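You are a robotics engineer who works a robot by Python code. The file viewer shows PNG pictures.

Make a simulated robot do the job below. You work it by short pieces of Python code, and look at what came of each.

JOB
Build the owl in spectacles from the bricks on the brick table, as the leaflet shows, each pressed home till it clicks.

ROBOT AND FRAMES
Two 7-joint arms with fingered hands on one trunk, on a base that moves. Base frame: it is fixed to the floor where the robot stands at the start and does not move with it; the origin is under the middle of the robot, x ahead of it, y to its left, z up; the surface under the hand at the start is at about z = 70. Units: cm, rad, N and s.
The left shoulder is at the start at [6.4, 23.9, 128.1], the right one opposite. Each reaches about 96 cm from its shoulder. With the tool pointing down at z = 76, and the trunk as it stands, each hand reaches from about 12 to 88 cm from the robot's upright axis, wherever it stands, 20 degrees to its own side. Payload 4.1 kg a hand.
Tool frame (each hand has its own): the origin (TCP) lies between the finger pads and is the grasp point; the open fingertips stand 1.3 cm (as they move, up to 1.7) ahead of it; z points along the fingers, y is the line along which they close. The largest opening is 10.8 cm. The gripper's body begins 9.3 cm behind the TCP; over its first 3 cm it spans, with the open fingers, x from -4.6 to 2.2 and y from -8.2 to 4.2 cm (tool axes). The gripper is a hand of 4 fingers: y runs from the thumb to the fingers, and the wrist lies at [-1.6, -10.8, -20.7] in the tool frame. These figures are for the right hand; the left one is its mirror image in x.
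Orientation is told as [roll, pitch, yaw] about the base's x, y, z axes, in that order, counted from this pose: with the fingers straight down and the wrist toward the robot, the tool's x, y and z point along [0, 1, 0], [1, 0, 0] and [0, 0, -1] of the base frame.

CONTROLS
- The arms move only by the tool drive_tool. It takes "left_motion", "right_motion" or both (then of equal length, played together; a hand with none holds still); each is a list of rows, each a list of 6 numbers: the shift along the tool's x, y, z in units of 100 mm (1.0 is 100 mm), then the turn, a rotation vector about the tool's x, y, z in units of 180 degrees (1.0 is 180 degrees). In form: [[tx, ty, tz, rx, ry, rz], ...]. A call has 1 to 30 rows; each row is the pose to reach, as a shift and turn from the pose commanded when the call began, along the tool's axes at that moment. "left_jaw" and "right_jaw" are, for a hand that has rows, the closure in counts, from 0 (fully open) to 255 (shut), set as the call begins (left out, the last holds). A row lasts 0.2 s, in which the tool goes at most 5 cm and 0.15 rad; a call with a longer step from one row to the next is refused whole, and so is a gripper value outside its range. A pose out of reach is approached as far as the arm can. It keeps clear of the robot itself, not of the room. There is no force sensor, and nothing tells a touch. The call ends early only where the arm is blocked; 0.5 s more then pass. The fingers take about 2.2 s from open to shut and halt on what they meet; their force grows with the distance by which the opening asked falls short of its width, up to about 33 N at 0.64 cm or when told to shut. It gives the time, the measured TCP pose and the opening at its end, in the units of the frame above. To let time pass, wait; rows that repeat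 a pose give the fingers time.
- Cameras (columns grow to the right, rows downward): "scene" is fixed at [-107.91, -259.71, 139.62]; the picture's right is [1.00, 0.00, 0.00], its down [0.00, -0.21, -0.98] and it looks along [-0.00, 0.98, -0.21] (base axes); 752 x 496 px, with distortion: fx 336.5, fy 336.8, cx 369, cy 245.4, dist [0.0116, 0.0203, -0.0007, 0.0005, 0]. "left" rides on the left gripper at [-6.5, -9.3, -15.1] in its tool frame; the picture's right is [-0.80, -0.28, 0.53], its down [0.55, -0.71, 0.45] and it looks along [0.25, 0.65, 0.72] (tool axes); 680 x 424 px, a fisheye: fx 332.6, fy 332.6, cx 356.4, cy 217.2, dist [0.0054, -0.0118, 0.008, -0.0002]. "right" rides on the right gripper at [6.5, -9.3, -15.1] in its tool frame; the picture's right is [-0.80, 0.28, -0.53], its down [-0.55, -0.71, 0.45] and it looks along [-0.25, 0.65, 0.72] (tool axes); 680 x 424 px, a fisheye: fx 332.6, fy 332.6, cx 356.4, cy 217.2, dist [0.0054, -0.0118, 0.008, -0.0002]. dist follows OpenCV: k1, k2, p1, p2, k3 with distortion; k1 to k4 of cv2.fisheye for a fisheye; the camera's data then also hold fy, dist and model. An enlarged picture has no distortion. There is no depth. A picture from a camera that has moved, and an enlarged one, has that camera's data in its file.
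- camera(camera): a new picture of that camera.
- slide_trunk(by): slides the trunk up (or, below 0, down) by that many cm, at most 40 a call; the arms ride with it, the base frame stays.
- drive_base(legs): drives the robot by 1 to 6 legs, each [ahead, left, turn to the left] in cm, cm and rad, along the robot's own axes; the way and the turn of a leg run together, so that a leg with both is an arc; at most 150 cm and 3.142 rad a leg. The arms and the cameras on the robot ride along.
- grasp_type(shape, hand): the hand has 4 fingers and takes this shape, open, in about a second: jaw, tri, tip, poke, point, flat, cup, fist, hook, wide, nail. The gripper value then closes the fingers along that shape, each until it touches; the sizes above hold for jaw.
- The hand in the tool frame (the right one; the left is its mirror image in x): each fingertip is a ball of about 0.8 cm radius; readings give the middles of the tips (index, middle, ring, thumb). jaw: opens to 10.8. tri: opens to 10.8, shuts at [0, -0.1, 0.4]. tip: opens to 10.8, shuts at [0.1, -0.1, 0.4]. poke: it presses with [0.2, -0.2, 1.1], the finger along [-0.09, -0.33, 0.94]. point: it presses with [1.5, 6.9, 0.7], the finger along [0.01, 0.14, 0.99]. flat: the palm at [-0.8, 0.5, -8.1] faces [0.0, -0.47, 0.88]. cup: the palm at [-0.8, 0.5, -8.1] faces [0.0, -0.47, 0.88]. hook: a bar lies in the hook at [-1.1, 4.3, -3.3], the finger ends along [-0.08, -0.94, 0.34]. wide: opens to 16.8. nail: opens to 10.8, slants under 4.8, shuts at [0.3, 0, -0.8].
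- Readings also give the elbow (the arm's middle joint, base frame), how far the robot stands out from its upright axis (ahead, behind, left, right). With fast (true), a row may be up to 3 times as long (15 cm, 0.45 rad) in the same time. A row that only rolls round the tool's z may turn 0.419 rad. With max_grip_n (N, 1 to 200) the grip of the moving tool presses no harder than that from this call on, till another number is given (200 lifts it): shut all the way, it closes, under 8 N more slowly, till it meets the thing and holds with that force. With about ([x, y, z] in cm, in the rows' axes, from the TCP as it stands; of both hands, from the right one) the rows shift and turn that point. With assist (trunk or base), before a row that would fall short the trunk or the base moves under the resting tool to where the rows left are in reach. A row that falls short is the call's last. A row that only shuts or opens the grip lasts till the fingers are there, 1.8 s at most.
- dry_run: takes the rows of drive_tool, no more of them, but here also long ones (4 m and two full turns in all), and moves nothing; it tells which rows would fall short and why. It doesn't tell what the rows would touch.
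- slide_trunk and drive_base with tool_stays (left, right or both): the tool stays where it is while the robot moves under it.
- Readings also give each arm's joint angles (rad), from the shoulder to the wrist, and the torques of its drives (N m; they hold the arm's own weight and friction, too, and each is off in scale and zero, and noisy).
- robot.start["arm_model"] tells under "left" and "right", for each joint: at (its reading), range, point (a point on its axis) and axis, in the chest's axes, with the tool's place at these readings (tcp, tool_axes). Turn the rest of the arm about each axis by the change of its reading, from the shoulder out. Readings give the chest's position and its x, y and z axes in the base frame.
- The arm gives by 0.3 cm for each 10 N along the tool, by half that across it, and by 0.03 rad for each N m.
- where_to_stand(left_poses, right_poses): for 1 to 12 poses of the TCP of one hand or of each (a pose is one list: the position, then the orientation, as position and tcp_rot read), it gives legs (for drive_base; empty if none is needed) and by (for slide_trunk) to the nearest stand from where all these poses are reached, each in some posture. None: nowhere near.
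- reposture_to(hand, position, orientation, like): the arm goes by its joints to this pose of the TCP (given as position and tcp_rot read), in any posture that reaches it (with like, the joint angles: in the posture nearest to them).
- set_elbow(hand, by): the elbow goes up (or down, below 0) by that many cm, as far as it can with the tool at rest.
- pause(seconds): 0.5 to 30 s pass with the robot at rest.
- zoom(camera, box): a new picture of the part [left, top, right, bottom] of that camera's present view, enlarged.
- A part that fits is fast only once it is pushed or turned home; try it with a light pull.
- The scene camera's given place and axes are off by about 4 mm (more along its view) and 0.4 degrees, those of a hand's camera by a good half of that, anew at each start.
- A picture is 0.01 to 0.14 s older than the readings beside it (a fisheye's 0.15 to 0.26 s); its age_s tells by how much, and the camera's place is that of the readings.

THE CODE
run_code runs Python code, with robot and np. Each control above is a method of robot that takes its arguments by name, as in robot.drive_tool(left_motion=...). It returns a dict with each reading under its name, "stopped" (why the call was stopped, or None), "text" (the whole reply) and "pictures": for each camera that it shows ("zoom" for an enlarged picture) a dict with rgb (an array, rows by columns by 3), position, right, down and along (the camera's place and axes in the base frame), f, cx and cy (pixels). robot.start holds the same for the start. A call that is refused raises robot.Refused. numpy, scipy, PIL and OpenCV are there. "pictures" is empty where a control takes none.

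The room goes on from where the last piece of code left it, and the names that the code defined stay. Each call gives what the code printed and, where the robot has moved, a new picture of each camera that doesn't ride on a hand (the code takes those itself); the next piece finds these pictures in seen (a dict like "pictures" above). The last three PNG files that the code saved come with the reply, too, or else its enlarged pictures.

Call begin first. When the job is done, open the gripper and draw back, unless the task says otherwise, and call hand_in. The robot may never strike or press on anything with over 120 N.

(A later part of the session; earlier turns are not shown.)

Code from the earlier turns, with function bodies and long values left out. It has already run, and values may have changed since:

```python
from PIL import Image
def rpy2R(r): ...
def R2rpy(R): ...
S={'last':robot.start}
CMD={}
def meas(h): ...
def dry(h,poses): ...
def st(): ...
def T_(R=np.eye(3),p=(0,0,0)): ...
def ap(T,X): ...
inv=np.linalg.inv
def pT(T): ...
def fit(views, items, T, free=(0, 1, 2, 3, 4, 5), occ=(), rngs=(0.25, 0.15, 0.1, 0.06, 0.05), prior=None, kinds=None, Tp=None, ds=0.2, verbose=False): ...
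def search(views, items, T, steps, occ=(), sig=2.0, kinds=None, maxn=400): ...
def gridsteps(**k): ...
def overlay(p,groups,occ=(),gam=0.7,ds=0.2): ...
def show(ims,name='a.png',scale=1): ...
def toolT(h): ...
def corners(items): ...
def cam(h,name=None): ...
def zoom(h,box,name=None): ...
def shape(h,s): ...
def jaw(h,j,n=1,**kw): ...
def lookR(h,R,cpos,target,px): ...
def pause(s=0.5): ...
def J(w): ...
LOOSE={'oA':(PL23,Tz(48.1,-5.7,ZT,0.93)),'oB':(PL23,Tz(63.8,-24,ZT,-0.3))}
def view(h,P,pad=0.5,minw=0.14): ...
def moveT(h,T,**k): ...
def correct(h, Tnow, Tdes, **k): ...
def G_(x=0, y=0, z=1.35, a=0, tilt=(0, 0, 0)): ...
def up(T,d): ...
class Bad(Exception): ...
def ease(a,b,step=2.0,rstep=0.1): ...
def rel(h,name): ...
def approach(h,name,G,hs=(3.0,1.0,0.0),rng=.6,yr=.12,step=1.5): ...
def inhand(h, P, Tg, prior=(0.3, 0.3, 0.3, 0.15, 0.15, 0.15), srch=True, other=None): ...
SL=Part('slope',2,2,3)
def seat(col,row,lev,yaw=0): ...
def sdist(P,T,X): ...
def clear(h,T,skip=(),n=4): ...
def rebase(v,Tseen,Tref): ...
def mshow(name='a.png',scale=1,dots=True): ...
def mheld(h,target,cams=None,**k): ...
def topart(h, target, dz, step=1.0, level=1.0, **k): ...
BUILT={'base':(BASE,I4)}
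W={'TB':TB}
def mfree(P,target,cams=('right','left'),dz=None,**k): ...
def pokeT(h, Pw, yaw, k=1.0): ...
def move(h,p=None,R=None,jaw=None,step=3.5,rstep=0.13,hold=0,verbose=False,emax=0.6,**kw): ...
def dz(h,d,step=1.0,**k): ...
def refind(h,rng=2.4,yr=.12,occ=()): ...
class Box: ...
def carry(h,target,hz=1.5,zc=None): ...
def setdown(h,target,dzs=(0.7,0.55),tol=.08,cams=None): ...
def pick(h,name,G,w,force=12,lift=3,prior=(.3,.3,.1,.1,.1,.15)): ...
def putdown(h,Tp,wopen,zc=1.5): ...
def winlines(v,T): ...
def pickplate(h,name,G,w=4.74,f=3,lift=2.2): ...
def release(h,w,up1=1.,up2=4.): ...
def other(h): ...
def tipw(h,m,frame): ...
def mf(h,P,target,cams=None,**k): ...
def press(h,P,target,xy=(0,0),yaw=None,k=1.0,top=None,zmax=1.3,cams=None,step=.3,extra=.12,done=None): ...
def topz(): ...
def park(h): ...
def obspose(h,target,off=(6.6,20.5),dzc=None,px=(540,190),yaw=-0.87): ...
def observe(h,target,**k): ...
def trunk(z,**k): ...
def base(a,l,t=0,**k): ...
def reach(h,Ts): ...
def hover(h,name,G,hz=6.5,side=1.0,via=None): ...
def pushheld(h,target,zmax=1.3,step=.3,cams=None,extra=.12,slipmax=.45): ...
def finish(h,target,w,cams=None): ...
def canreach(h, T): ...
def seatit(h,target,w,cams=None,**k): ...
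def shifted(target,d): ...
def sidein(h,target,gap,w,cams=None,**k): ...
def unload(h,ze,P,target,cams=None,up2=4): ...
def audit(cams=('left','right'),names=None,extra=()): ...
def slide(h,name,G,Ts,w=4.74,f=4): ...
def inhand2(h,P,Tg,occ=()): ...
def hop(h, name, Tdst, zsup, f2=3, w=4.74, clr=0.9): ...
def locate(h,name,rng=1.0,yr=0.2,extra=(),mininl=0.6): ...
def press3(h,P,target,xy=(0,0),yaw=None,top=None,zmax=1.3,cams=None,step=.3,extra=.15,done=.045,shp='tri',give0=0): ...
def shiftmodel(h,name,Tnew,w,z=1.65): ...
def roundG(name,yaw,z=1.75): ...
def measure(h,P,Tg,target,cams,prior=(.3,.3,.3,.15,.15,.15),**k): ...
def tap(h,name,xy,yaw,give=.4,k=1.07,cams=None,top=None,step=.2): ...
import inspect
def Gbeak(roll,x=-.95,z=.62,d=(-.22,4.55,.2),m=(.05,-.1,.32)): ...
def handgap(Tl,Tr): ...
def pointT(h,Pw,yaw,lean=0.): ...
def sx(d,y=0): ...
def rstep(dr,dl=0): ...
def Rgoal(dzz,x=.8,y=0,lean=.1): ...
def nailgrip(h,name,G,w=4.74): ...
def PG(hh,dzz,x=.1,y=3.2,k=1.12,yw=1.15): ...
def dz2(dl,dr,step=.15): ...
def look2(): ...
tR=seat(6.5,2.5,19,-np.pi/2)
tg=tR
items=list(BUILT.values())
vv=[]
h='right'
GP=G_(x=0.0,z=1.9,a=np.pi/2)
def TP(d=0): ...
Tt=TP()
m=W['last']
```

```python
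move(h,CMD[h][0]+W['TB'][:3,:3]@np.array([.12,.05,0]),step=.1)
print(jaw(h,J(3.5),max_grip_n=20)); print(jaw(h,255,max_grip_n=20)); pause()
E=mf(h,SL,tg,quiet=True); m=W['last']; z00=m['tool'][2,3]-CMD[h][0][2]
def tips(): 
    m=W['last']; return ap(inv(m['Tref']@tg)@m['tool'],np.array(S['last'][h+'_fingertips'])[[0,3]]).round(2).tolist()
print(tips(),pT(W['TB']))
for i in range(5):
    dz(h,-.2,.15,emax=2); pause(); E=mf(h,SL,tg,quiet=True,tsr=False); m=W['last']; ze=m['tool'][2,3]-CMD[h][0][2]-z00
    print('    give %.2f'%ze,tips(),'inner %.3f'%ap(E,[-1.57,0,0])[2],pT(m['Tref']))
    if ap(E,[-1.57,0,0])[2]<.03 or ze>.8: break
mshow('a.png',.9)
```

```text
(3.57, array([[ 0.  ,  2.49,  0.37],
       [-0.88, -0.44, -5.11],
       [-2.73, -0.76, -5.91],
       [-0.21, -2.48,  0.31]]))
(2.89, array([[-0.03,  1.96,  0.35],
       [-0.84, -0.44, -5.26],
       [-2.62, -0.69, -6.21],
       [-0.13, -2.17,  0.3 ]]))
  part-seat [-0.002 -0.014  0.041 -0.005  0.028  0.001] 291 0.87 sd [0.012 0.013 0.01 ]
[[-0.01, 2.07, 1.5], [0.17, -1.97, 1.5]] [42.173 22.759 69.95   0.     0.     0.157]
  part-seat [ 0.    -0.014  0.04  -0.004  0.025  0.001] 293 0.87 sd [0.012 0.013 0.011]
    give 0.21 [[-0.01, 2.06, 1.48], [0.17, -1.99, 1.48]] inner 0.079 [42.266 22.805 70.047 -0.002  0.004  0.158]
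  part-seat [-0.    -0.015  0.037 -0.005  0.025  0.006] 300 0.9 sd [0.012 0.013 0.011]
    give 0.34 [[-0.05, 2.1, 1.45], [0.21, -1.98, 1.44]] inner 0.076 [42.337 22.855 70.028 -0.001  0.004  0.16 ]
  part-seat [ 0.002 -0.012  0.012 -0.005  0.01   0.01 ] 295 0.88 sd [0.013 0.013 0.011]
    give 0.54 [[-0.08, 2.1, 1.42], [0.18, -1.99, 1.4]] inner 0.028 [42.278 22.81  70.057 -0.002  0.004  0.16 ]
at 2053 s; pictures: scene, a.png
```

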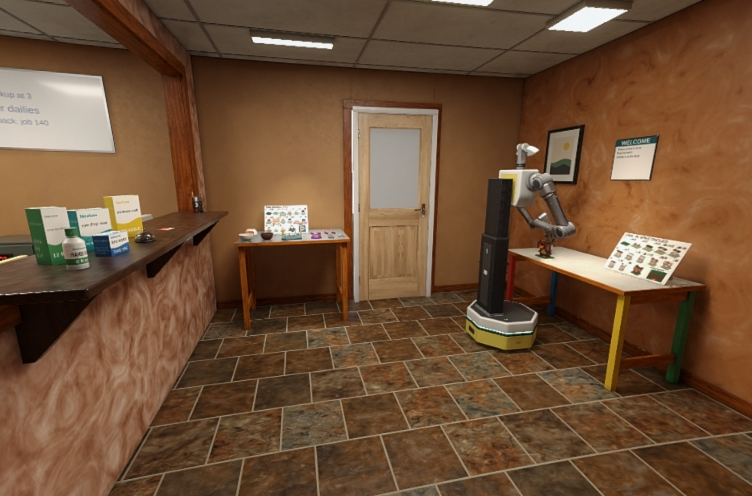

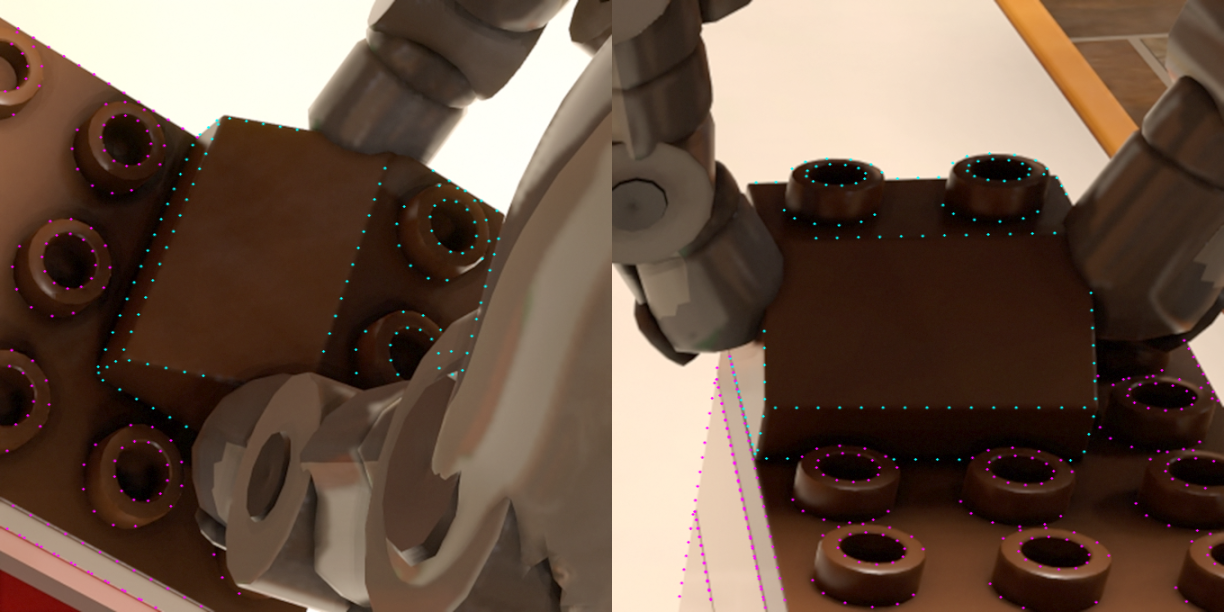

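```python
dz(h,-.17,.15,emax=2); pause(); E=mf(h,SL,tg,quiet=True,tsr=False); m=W['last']; ze=m['tool'][2,3]-CMD[h][0][2]-z00
print('    give %.2f'%ze,tips(),'inner %.3f'%ap(E,[-1.57,0,0])[2])
dz(h,ze-.05,.2,emax=2); pause(); jaw(h,J(4.5)); pause(); dz(h,1.2,.4); dz(h,4,1.5); pause()
move(h,[50,10,90],[0,0,1.0]); observe('right',tg,off=(6.6,23.5)); pause()
E=mf(h,SL,tg); mshow('a.png',.9)
```

```text
part-seat [ 0.003 -0.013  0.011 -0.002  0.011  0.007] 298 0.89 sd [0.013 0.013 0.011]
    give 0.62 [[-0.01, 2.14, 1.27], [0.06, -1.99, 1.49]] inner 0.028
obs [55.531 12.865 81.789] [ 0.491 -0.2    1.214] [(9.94, 'table'), (10.82, 'M:p38'), (10.83, 'M:wA')]
   right model [42.418 22.792 69.996  0.158] 3089 0.75   left model [42.262 22.944 70.026  0.161] 2682 0.73
  part-seat [-0.043 -0.003  0.017 -0.001  0.02   0.004] 373 0.93 sd [0.018 0.007 0.008]
at 2067 s; pictures: scene, a.png
```

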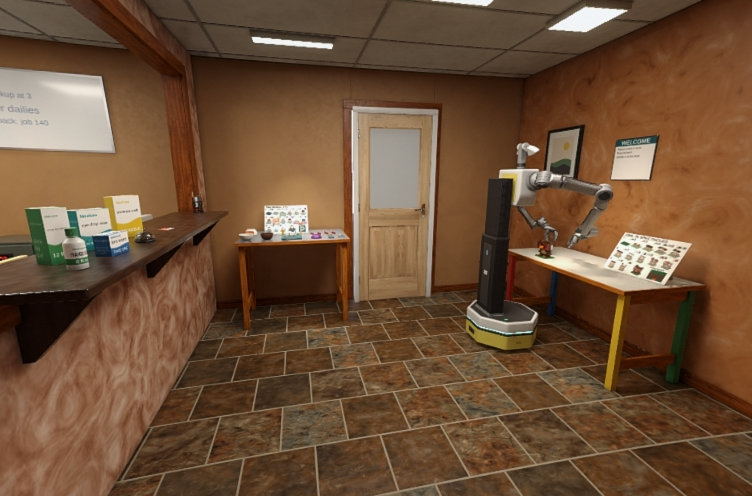

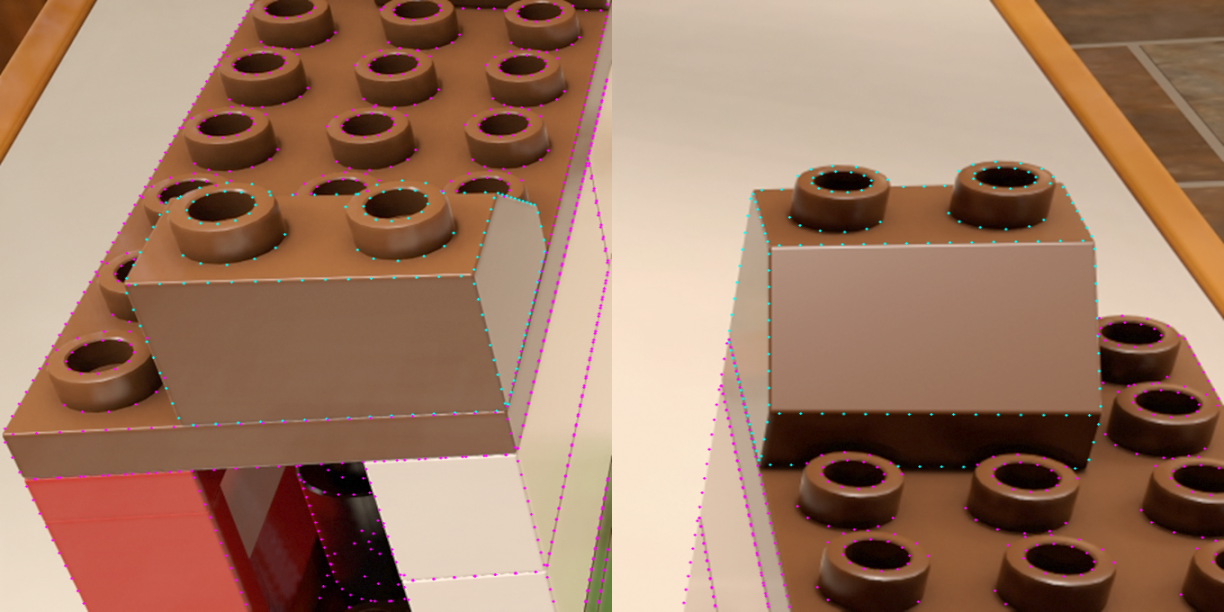

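```python
BUILT['s4']=(SL,tR)
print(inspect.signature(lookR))
am=pT(W['TB'])[5]
for hh,s in (('right',-1),('left',1)):
  for off,yw,zc in (((16,10),2.0,18),((15,12),1.8,18),((14,14),1.6,18),((17,8),2.3,18)):
    cp=ap(W['TB'],[off[0],off[1]*s,zc]); tgt=ap(W['TB'],[1.6,1.5*s,10])
    px=(540,190) if hh=='left' else (712.8-540,190)
    P_,R_=lookR(hh,rpy2R([0,0,am-yw*s]),cp,tgt,px)
    print(hh,off,P_.round(1),np.round(R2rpy(R_),2),clear(hh,T_(R_,P_),n=2),dry(hh,[(P_+[0,0,3],R_),(P_,R_)])[:120].split('\n')[0])
```

```text
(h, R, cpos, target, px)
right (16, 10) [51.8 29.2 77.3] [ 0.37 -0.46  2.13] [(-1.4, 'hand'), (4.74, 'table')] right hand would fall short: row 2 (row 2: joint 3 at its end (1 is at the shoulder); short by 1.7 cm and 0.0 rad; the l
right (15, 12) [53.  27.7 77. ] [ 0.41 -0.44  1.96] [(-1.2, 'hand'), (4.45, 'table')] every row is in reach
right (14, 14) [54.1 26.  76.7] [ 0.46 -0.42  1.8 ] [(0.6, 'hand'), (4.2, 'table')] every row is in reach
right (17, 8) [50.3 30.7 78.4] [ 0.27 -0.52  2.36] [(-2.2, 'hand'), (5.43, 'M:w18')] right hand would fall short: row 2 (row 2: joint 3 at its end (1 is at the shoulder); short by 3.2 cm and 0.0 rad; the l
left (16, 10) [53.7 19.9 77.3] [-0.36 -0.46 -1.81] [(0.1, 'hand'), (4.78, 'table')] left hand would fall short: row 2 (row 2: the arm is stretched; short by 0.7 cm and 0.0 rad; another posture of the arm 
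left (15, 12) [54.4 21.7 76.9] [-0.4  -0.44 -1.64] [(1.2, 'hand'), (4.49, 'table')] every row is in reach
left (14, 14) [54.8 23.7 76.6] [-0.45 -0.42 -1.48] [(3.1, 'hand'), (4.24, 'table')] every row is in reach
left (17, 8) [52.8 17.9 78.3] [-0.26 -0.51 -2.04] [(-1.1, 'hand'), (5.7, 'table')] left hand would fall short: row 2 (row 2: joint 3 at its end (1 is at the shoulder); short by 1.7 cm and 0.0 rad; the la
at 2067 s; pictures: scene
```

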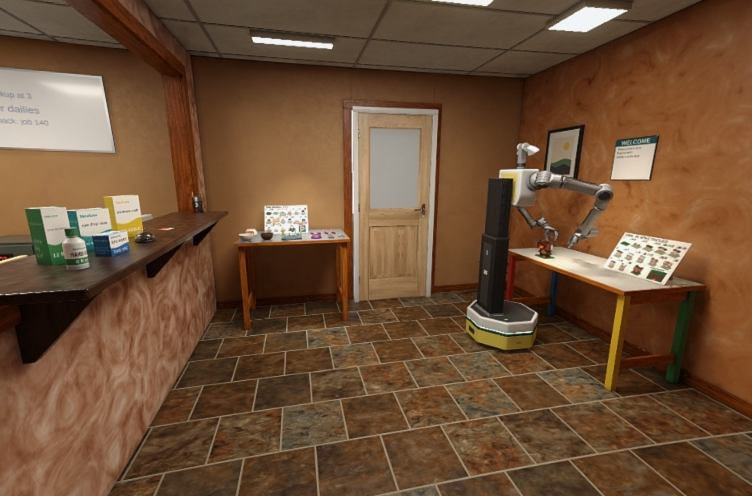

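```python
dz('left',6,2); move('left',[48,55,90],[0,0,-.5])
cp=ap(W['TB'],[15,-12,18.5]); tgt=ap(W['TB'],[1.6,-1.5,10])
P_,R_=lookR('right',rpy2R([0,0,am+1.8]),cp,tgt,(172.8,190))
mid=np.array([57,20,82.]); print(clear('right',T_(R_,mid),n=2),clear('right',T_(R_,P_),n=2))
move('right',mid,R_,step=2.5); move('right',P_,R_,step=2); pause()
def closeup(c,pts,pad=.3):
    return view(c,ap(W['TB'],np.array(pts,float)),pad=pad,minw=.1)
def gam(v,g=.6): return (255*(v['rgb']/255.)**g).astype(np.uint8)
v0=view('right',corners([(P,W['TB']@L) for P,L in BUILT.values()]),pad=.3)
v1=closeup('right',[[1.6,-6.4,11.3],[1.6,-3.2,13.2]]); v2=closeup('right',[[1.6,6.4,11.3],[1.6,3.2,13.2]])
Image.fromarray(gam(v0,.75)).save('a.png'); Image.fromarray(np.hstack([gam(v1),gam(v2)])).save('b.png')
v3=closeup('right',[[1.6,-6.4,2.6],[1.6,-2.6,5.6]]); v4=closeup('right',[[1.6,6.4,2.6],[1.6,2.6,5.6]]); Image.fromarray(np.hstack([gam(v3,.5),gam(v4,.5)])).save('c.png')
```

```text
[(9.53, 'table'), (10.8, 'M:p38')] [(4.7, 'table'), (8.14, 'M:base')]
at 2077 s; pictures: scene, a.png, b.png, c.png
```

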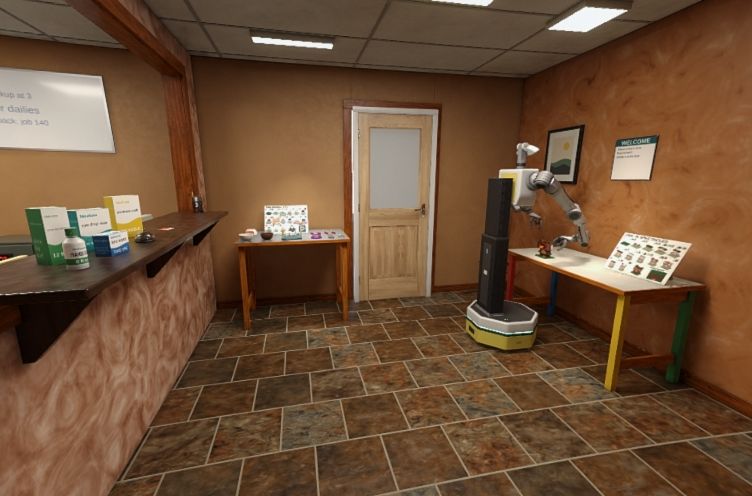

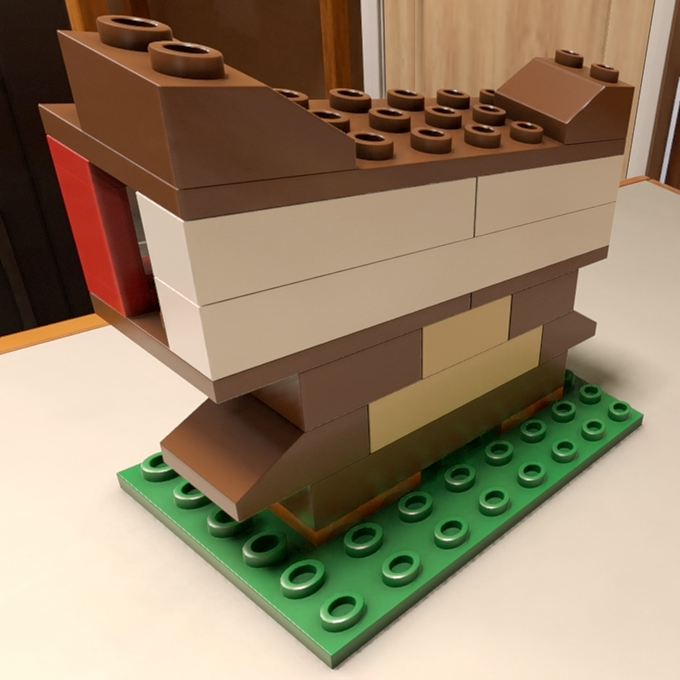

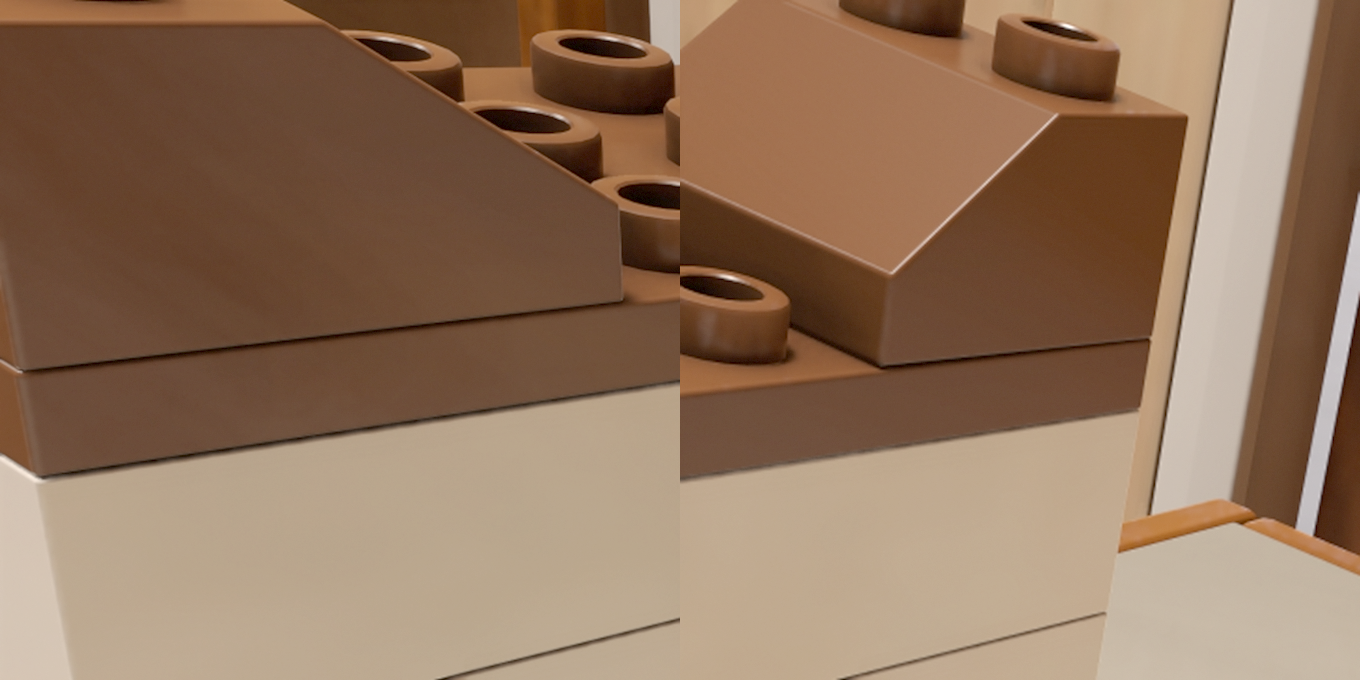

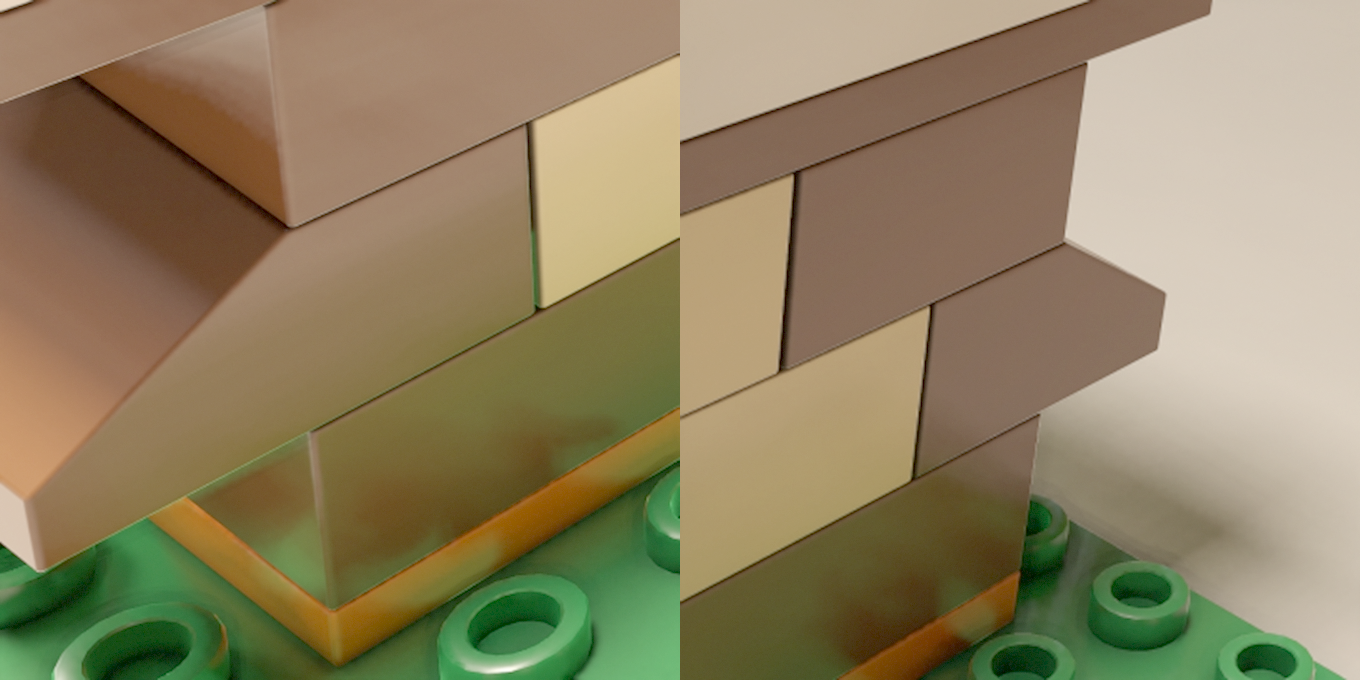

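```python
move('right',mid,step=2); move('right',[56,8,90],[0,0,1.0]); move('right',[50,-14,90],[0,0,.0]); pause()
b=cam('right','a.png')
TLf=LOOSE['leaflet'][1]; print(pT(TLf), vars(LOOSE['leaflet'][0]).get('a'),vars(LOOSE['leaflet'][0]).get('b'))
```

```text
[ 73.3   -32.     69.95   -0.51    0.     -1.347] 21.5 0.3
at 2086 s; pictures: scene, a.png
```

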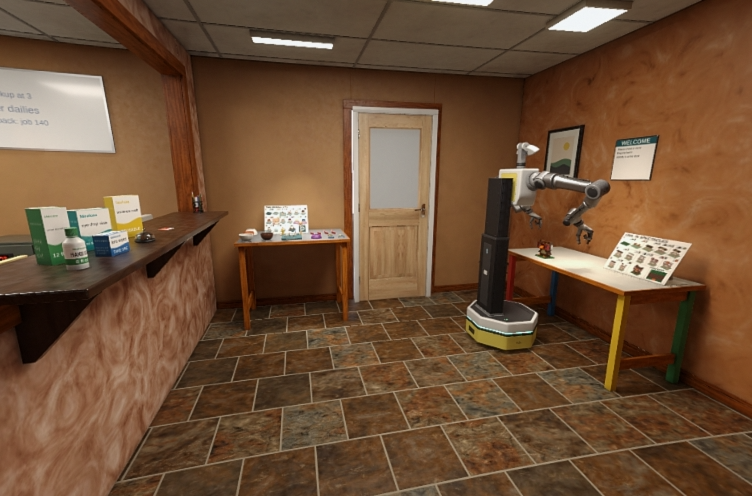

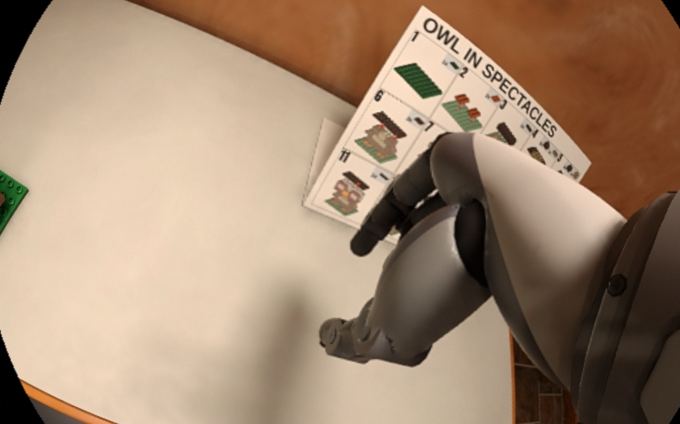

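```python
Tq=T_(rpy2R([0,0,-.1]),[50,-42,88]); print(clear('right',Tq,n=2)); reach('right',[Tq]); moveT('right',Tq); pause()
b=cam('right','a.png')
cp=ap(W['TB'],[-17,14,23]); tgt=ap(W['TB'],[-1,0,7])
P_,R_=lookR('left',rpy2R([0,0,am-.5]),cp,tgt,(500,190)); print(P_,R2rpy(R_),clear('left',T_(R_,P_),n=2),dry('left',[(P_+[0,0,5],R_),(P_,R_)])[:100])
```

```text
[(16.79, 'table'), (26.64, 'leaflet')]
[38.387 35.239 81.456] [-0.06  -0.339 -0.302] [(4.22, 'M:s1'), (4.33, 'M:p38')] every row is in reach
left fingertips at the last pose, as now bent (base frame): [[41.2, 34.2, 82.0
at 2090 s; pictures: scene, a.png
```

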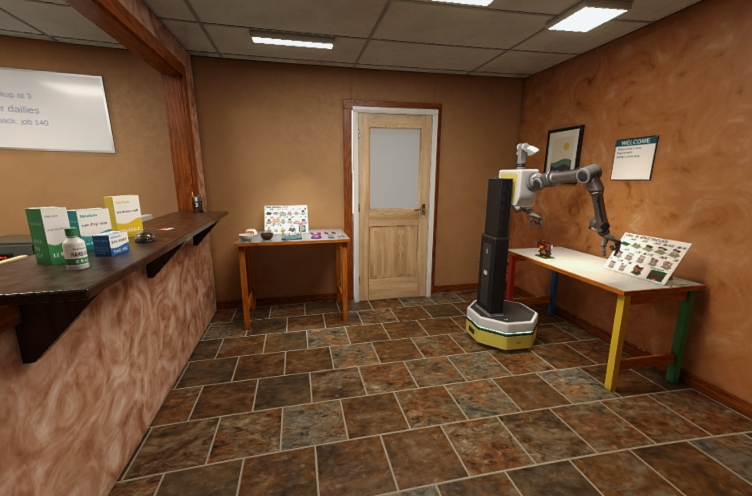

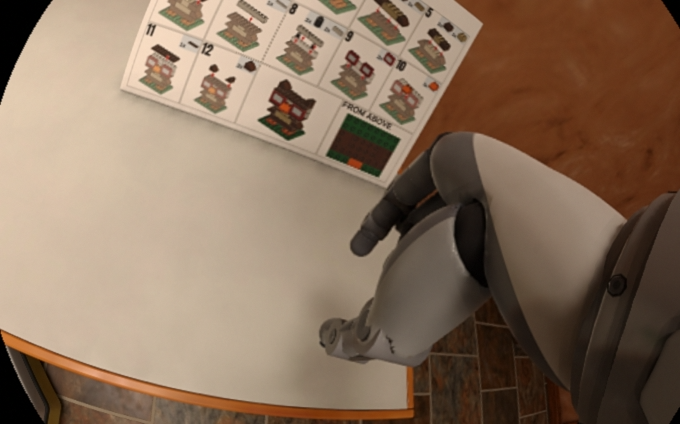

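```python
z1=zoom('right',[240,70,330,150]); z2=zoom('right',[320,100,410,185])
def rs(a,H=600): im=Image.fromarray(a); return np.array(im.resize((int(im.width*H/im.height),H)))
Image.fromarray(np.hstack([rs(gam(z1,.6)),rs(gam(z2,.6))])).save('a.png')
P_=P_+[-1,2.5,1]
move('left',P_+[0,3,7],R_); move('left',P_,R_,step=2); pause()
refind('left',.8,.04)
vs=audit(cams=('left',),extra=[])
v0=view('left',corners([(P,W['TB']@L) for P,L in BUILT.values()]),pad=.3); Image.fromarray(gam(v0,.7)).save('b.png')
print(pT(W['TB']))
```

```text
refind [42.178 22.799 70.038  0.     0.003  0.161] 2289 0.67
base [ 0.015  0.    -0.018  0.     0.002 -0.001] 819 0.64 sd z 0.029
oA [-0.005 -0.008  0.048 -0.019 -0.022 -0.004] 150 0.75 sd z 0.091
oB [-0.012 -0.021  0.032 -0.016 -0.019 -0.005] 176 0.69 sd z 0.102
b26 [ 0.029 -0.01   0.008  0.003 -0.015  0.001] 203 0.84 sd z 0.083
t24 [-0.025  0.003 -0.015  0.002  0.025  0.001] 106 0.94 sd z 0.083
s2 [-0.006  0.008  0.009 -0.     0.015  0.017] 39 0.79 sd z 0.083
s3 [-0.019 -0.057  0.034 -0.005  0.021 -0.011] 148 0.91 sd z 0.068
t22 [ 0.014  0.     0.048  0.005  0.002 -0.006] 20 1.0 sd z 0.108
bB unseen
bA [-0.004 -0.005 -0.002 -0.013  0.     0.016] 28 0.86 sd z 0.101
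pA [ 0.009 -0.008  0.035 -0.004 -0.016  0.004] 59 0.93 sd z 0.087
pB [ 0.005 -0.021  0.028 -0.014 -0.016 -0.001] 180 0.81 sd z 0.086
w18 [-0.012 -0.005  0.001  0.007  0.009  0.002] 74 0.88 sd z 0.117
rA unseen
rB unseen
wA unseen
wB [ 0.002 -0.021  0.022 -0.007 -0.004 -0.001] 65 0.75 sd z 0.094
gB [-0.062  0.036  0.044 -0.001  0.012 -0.001] 199 0.92 sd z 0.054
gA [-0.024  0.017  0.023  0.003  0.01   0.004] 122 0.94 sd z 0.052
os [-0.021 -0.028 -0.016 -0.004  0.019 -0.01 ] 187 0.84 sd z 0.050
p38 [ 0.01  -0.01   0.004 -0.002 -0.009  0.002] 710 0.75 sd z 0.027
s1 [-0.04  -0.045 -0.031  0.006  0.009 -0.005] 243 0.79 sd z 0.035
s4 [ 0.035  0.036 -0.011  0.002  0.022  0.012] 218 0.68 sd z 0.030
[42.178 22.799 69.95   0.     0.     0.161]
at 2095 s; pictures: scene, a.png, b.png
```

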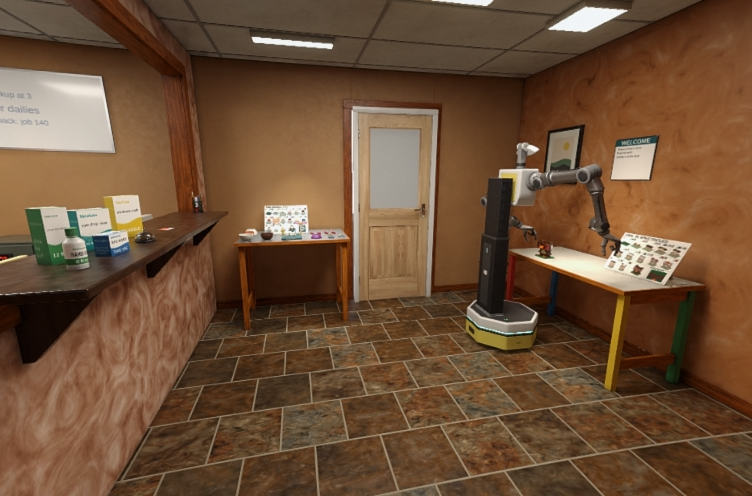

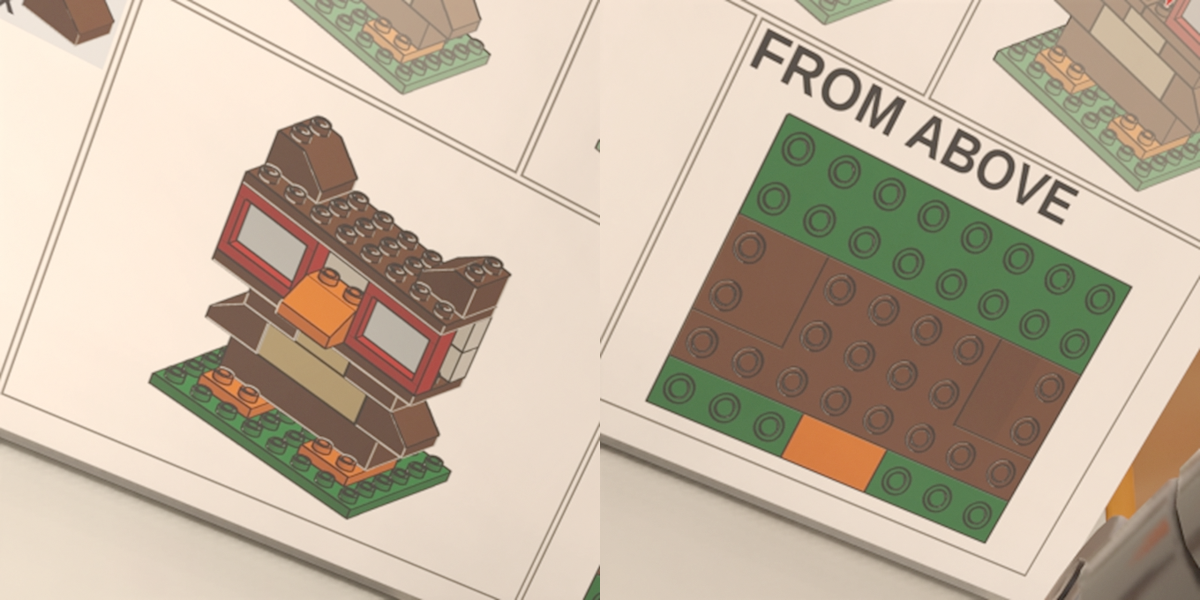

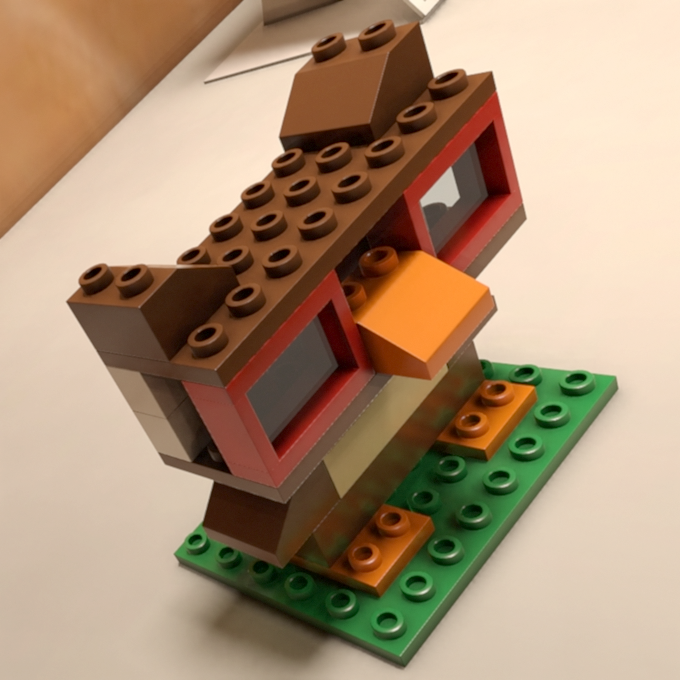

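```python
dz('left',8,2.5); move('left',[40,52,94],[0,0,-.1]); move('right',[45,-25,94],[0,0,.2])
for hh in ('left','right'): shape(hh,'jaw'); jaw(hh,0)
pause(2); st()
print(clear('left',toolT('left'),n=2),clear('right',toolT('right'),n=2))
z=zoom('scene',[490,160,700,300],'a.png'); z=zoom('scene',[525,228,570,262],'b.png')
```

```text
left [40.06 52.17 93.85] [-0.001  0.005 -0.101] q [ 0.459  1.534 -1.449  2.374 -0.12  -0.733  1.548] elb [10.49, 76.5, 132.04] w 10.29
right [ 44.87 -24.87  94.04] [ 0.004 -0.001  0.198] q [ 0.367  1.834 -1.642  2.262 -0.721 -0.578  2.278] elb [25.64, -45.75, 142.24] w 10.44
chest [6.16, 13.19, 134.74] [5.79, 13.35, 0.176]
[(22.6, 'table'), (22.7, 'M:s1')] [(22.96, 'table'), (27.91, 'leaflet')]
at 2105 s; pictures: scene, a.png, b.png
```

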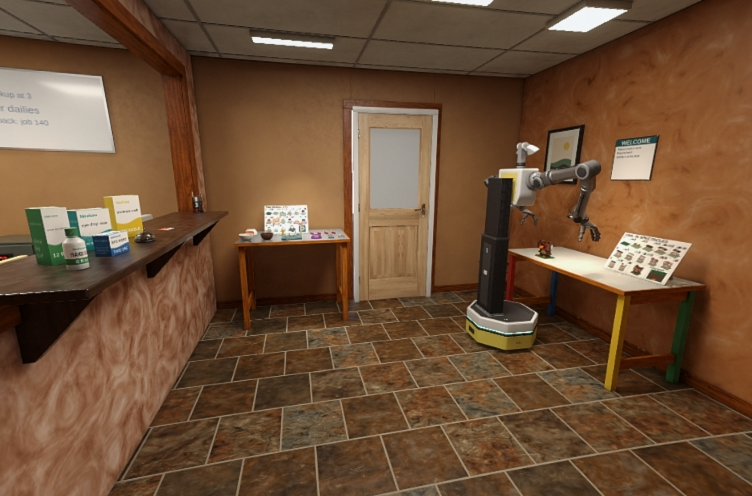

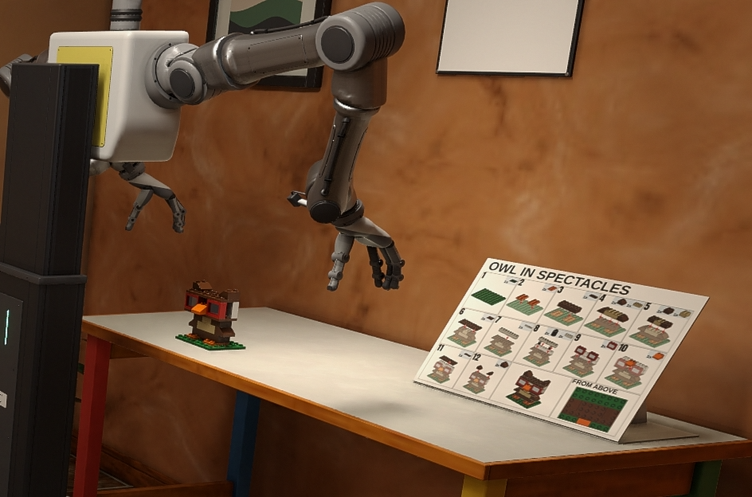

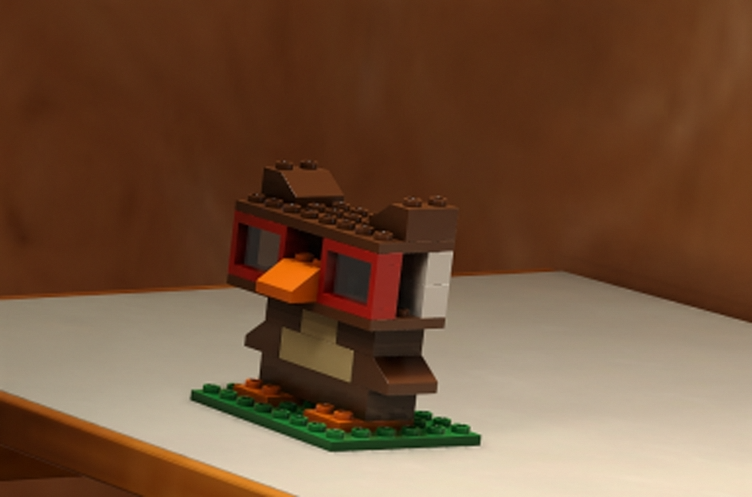

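Request:
hand_in()

```text
Handed in.
```

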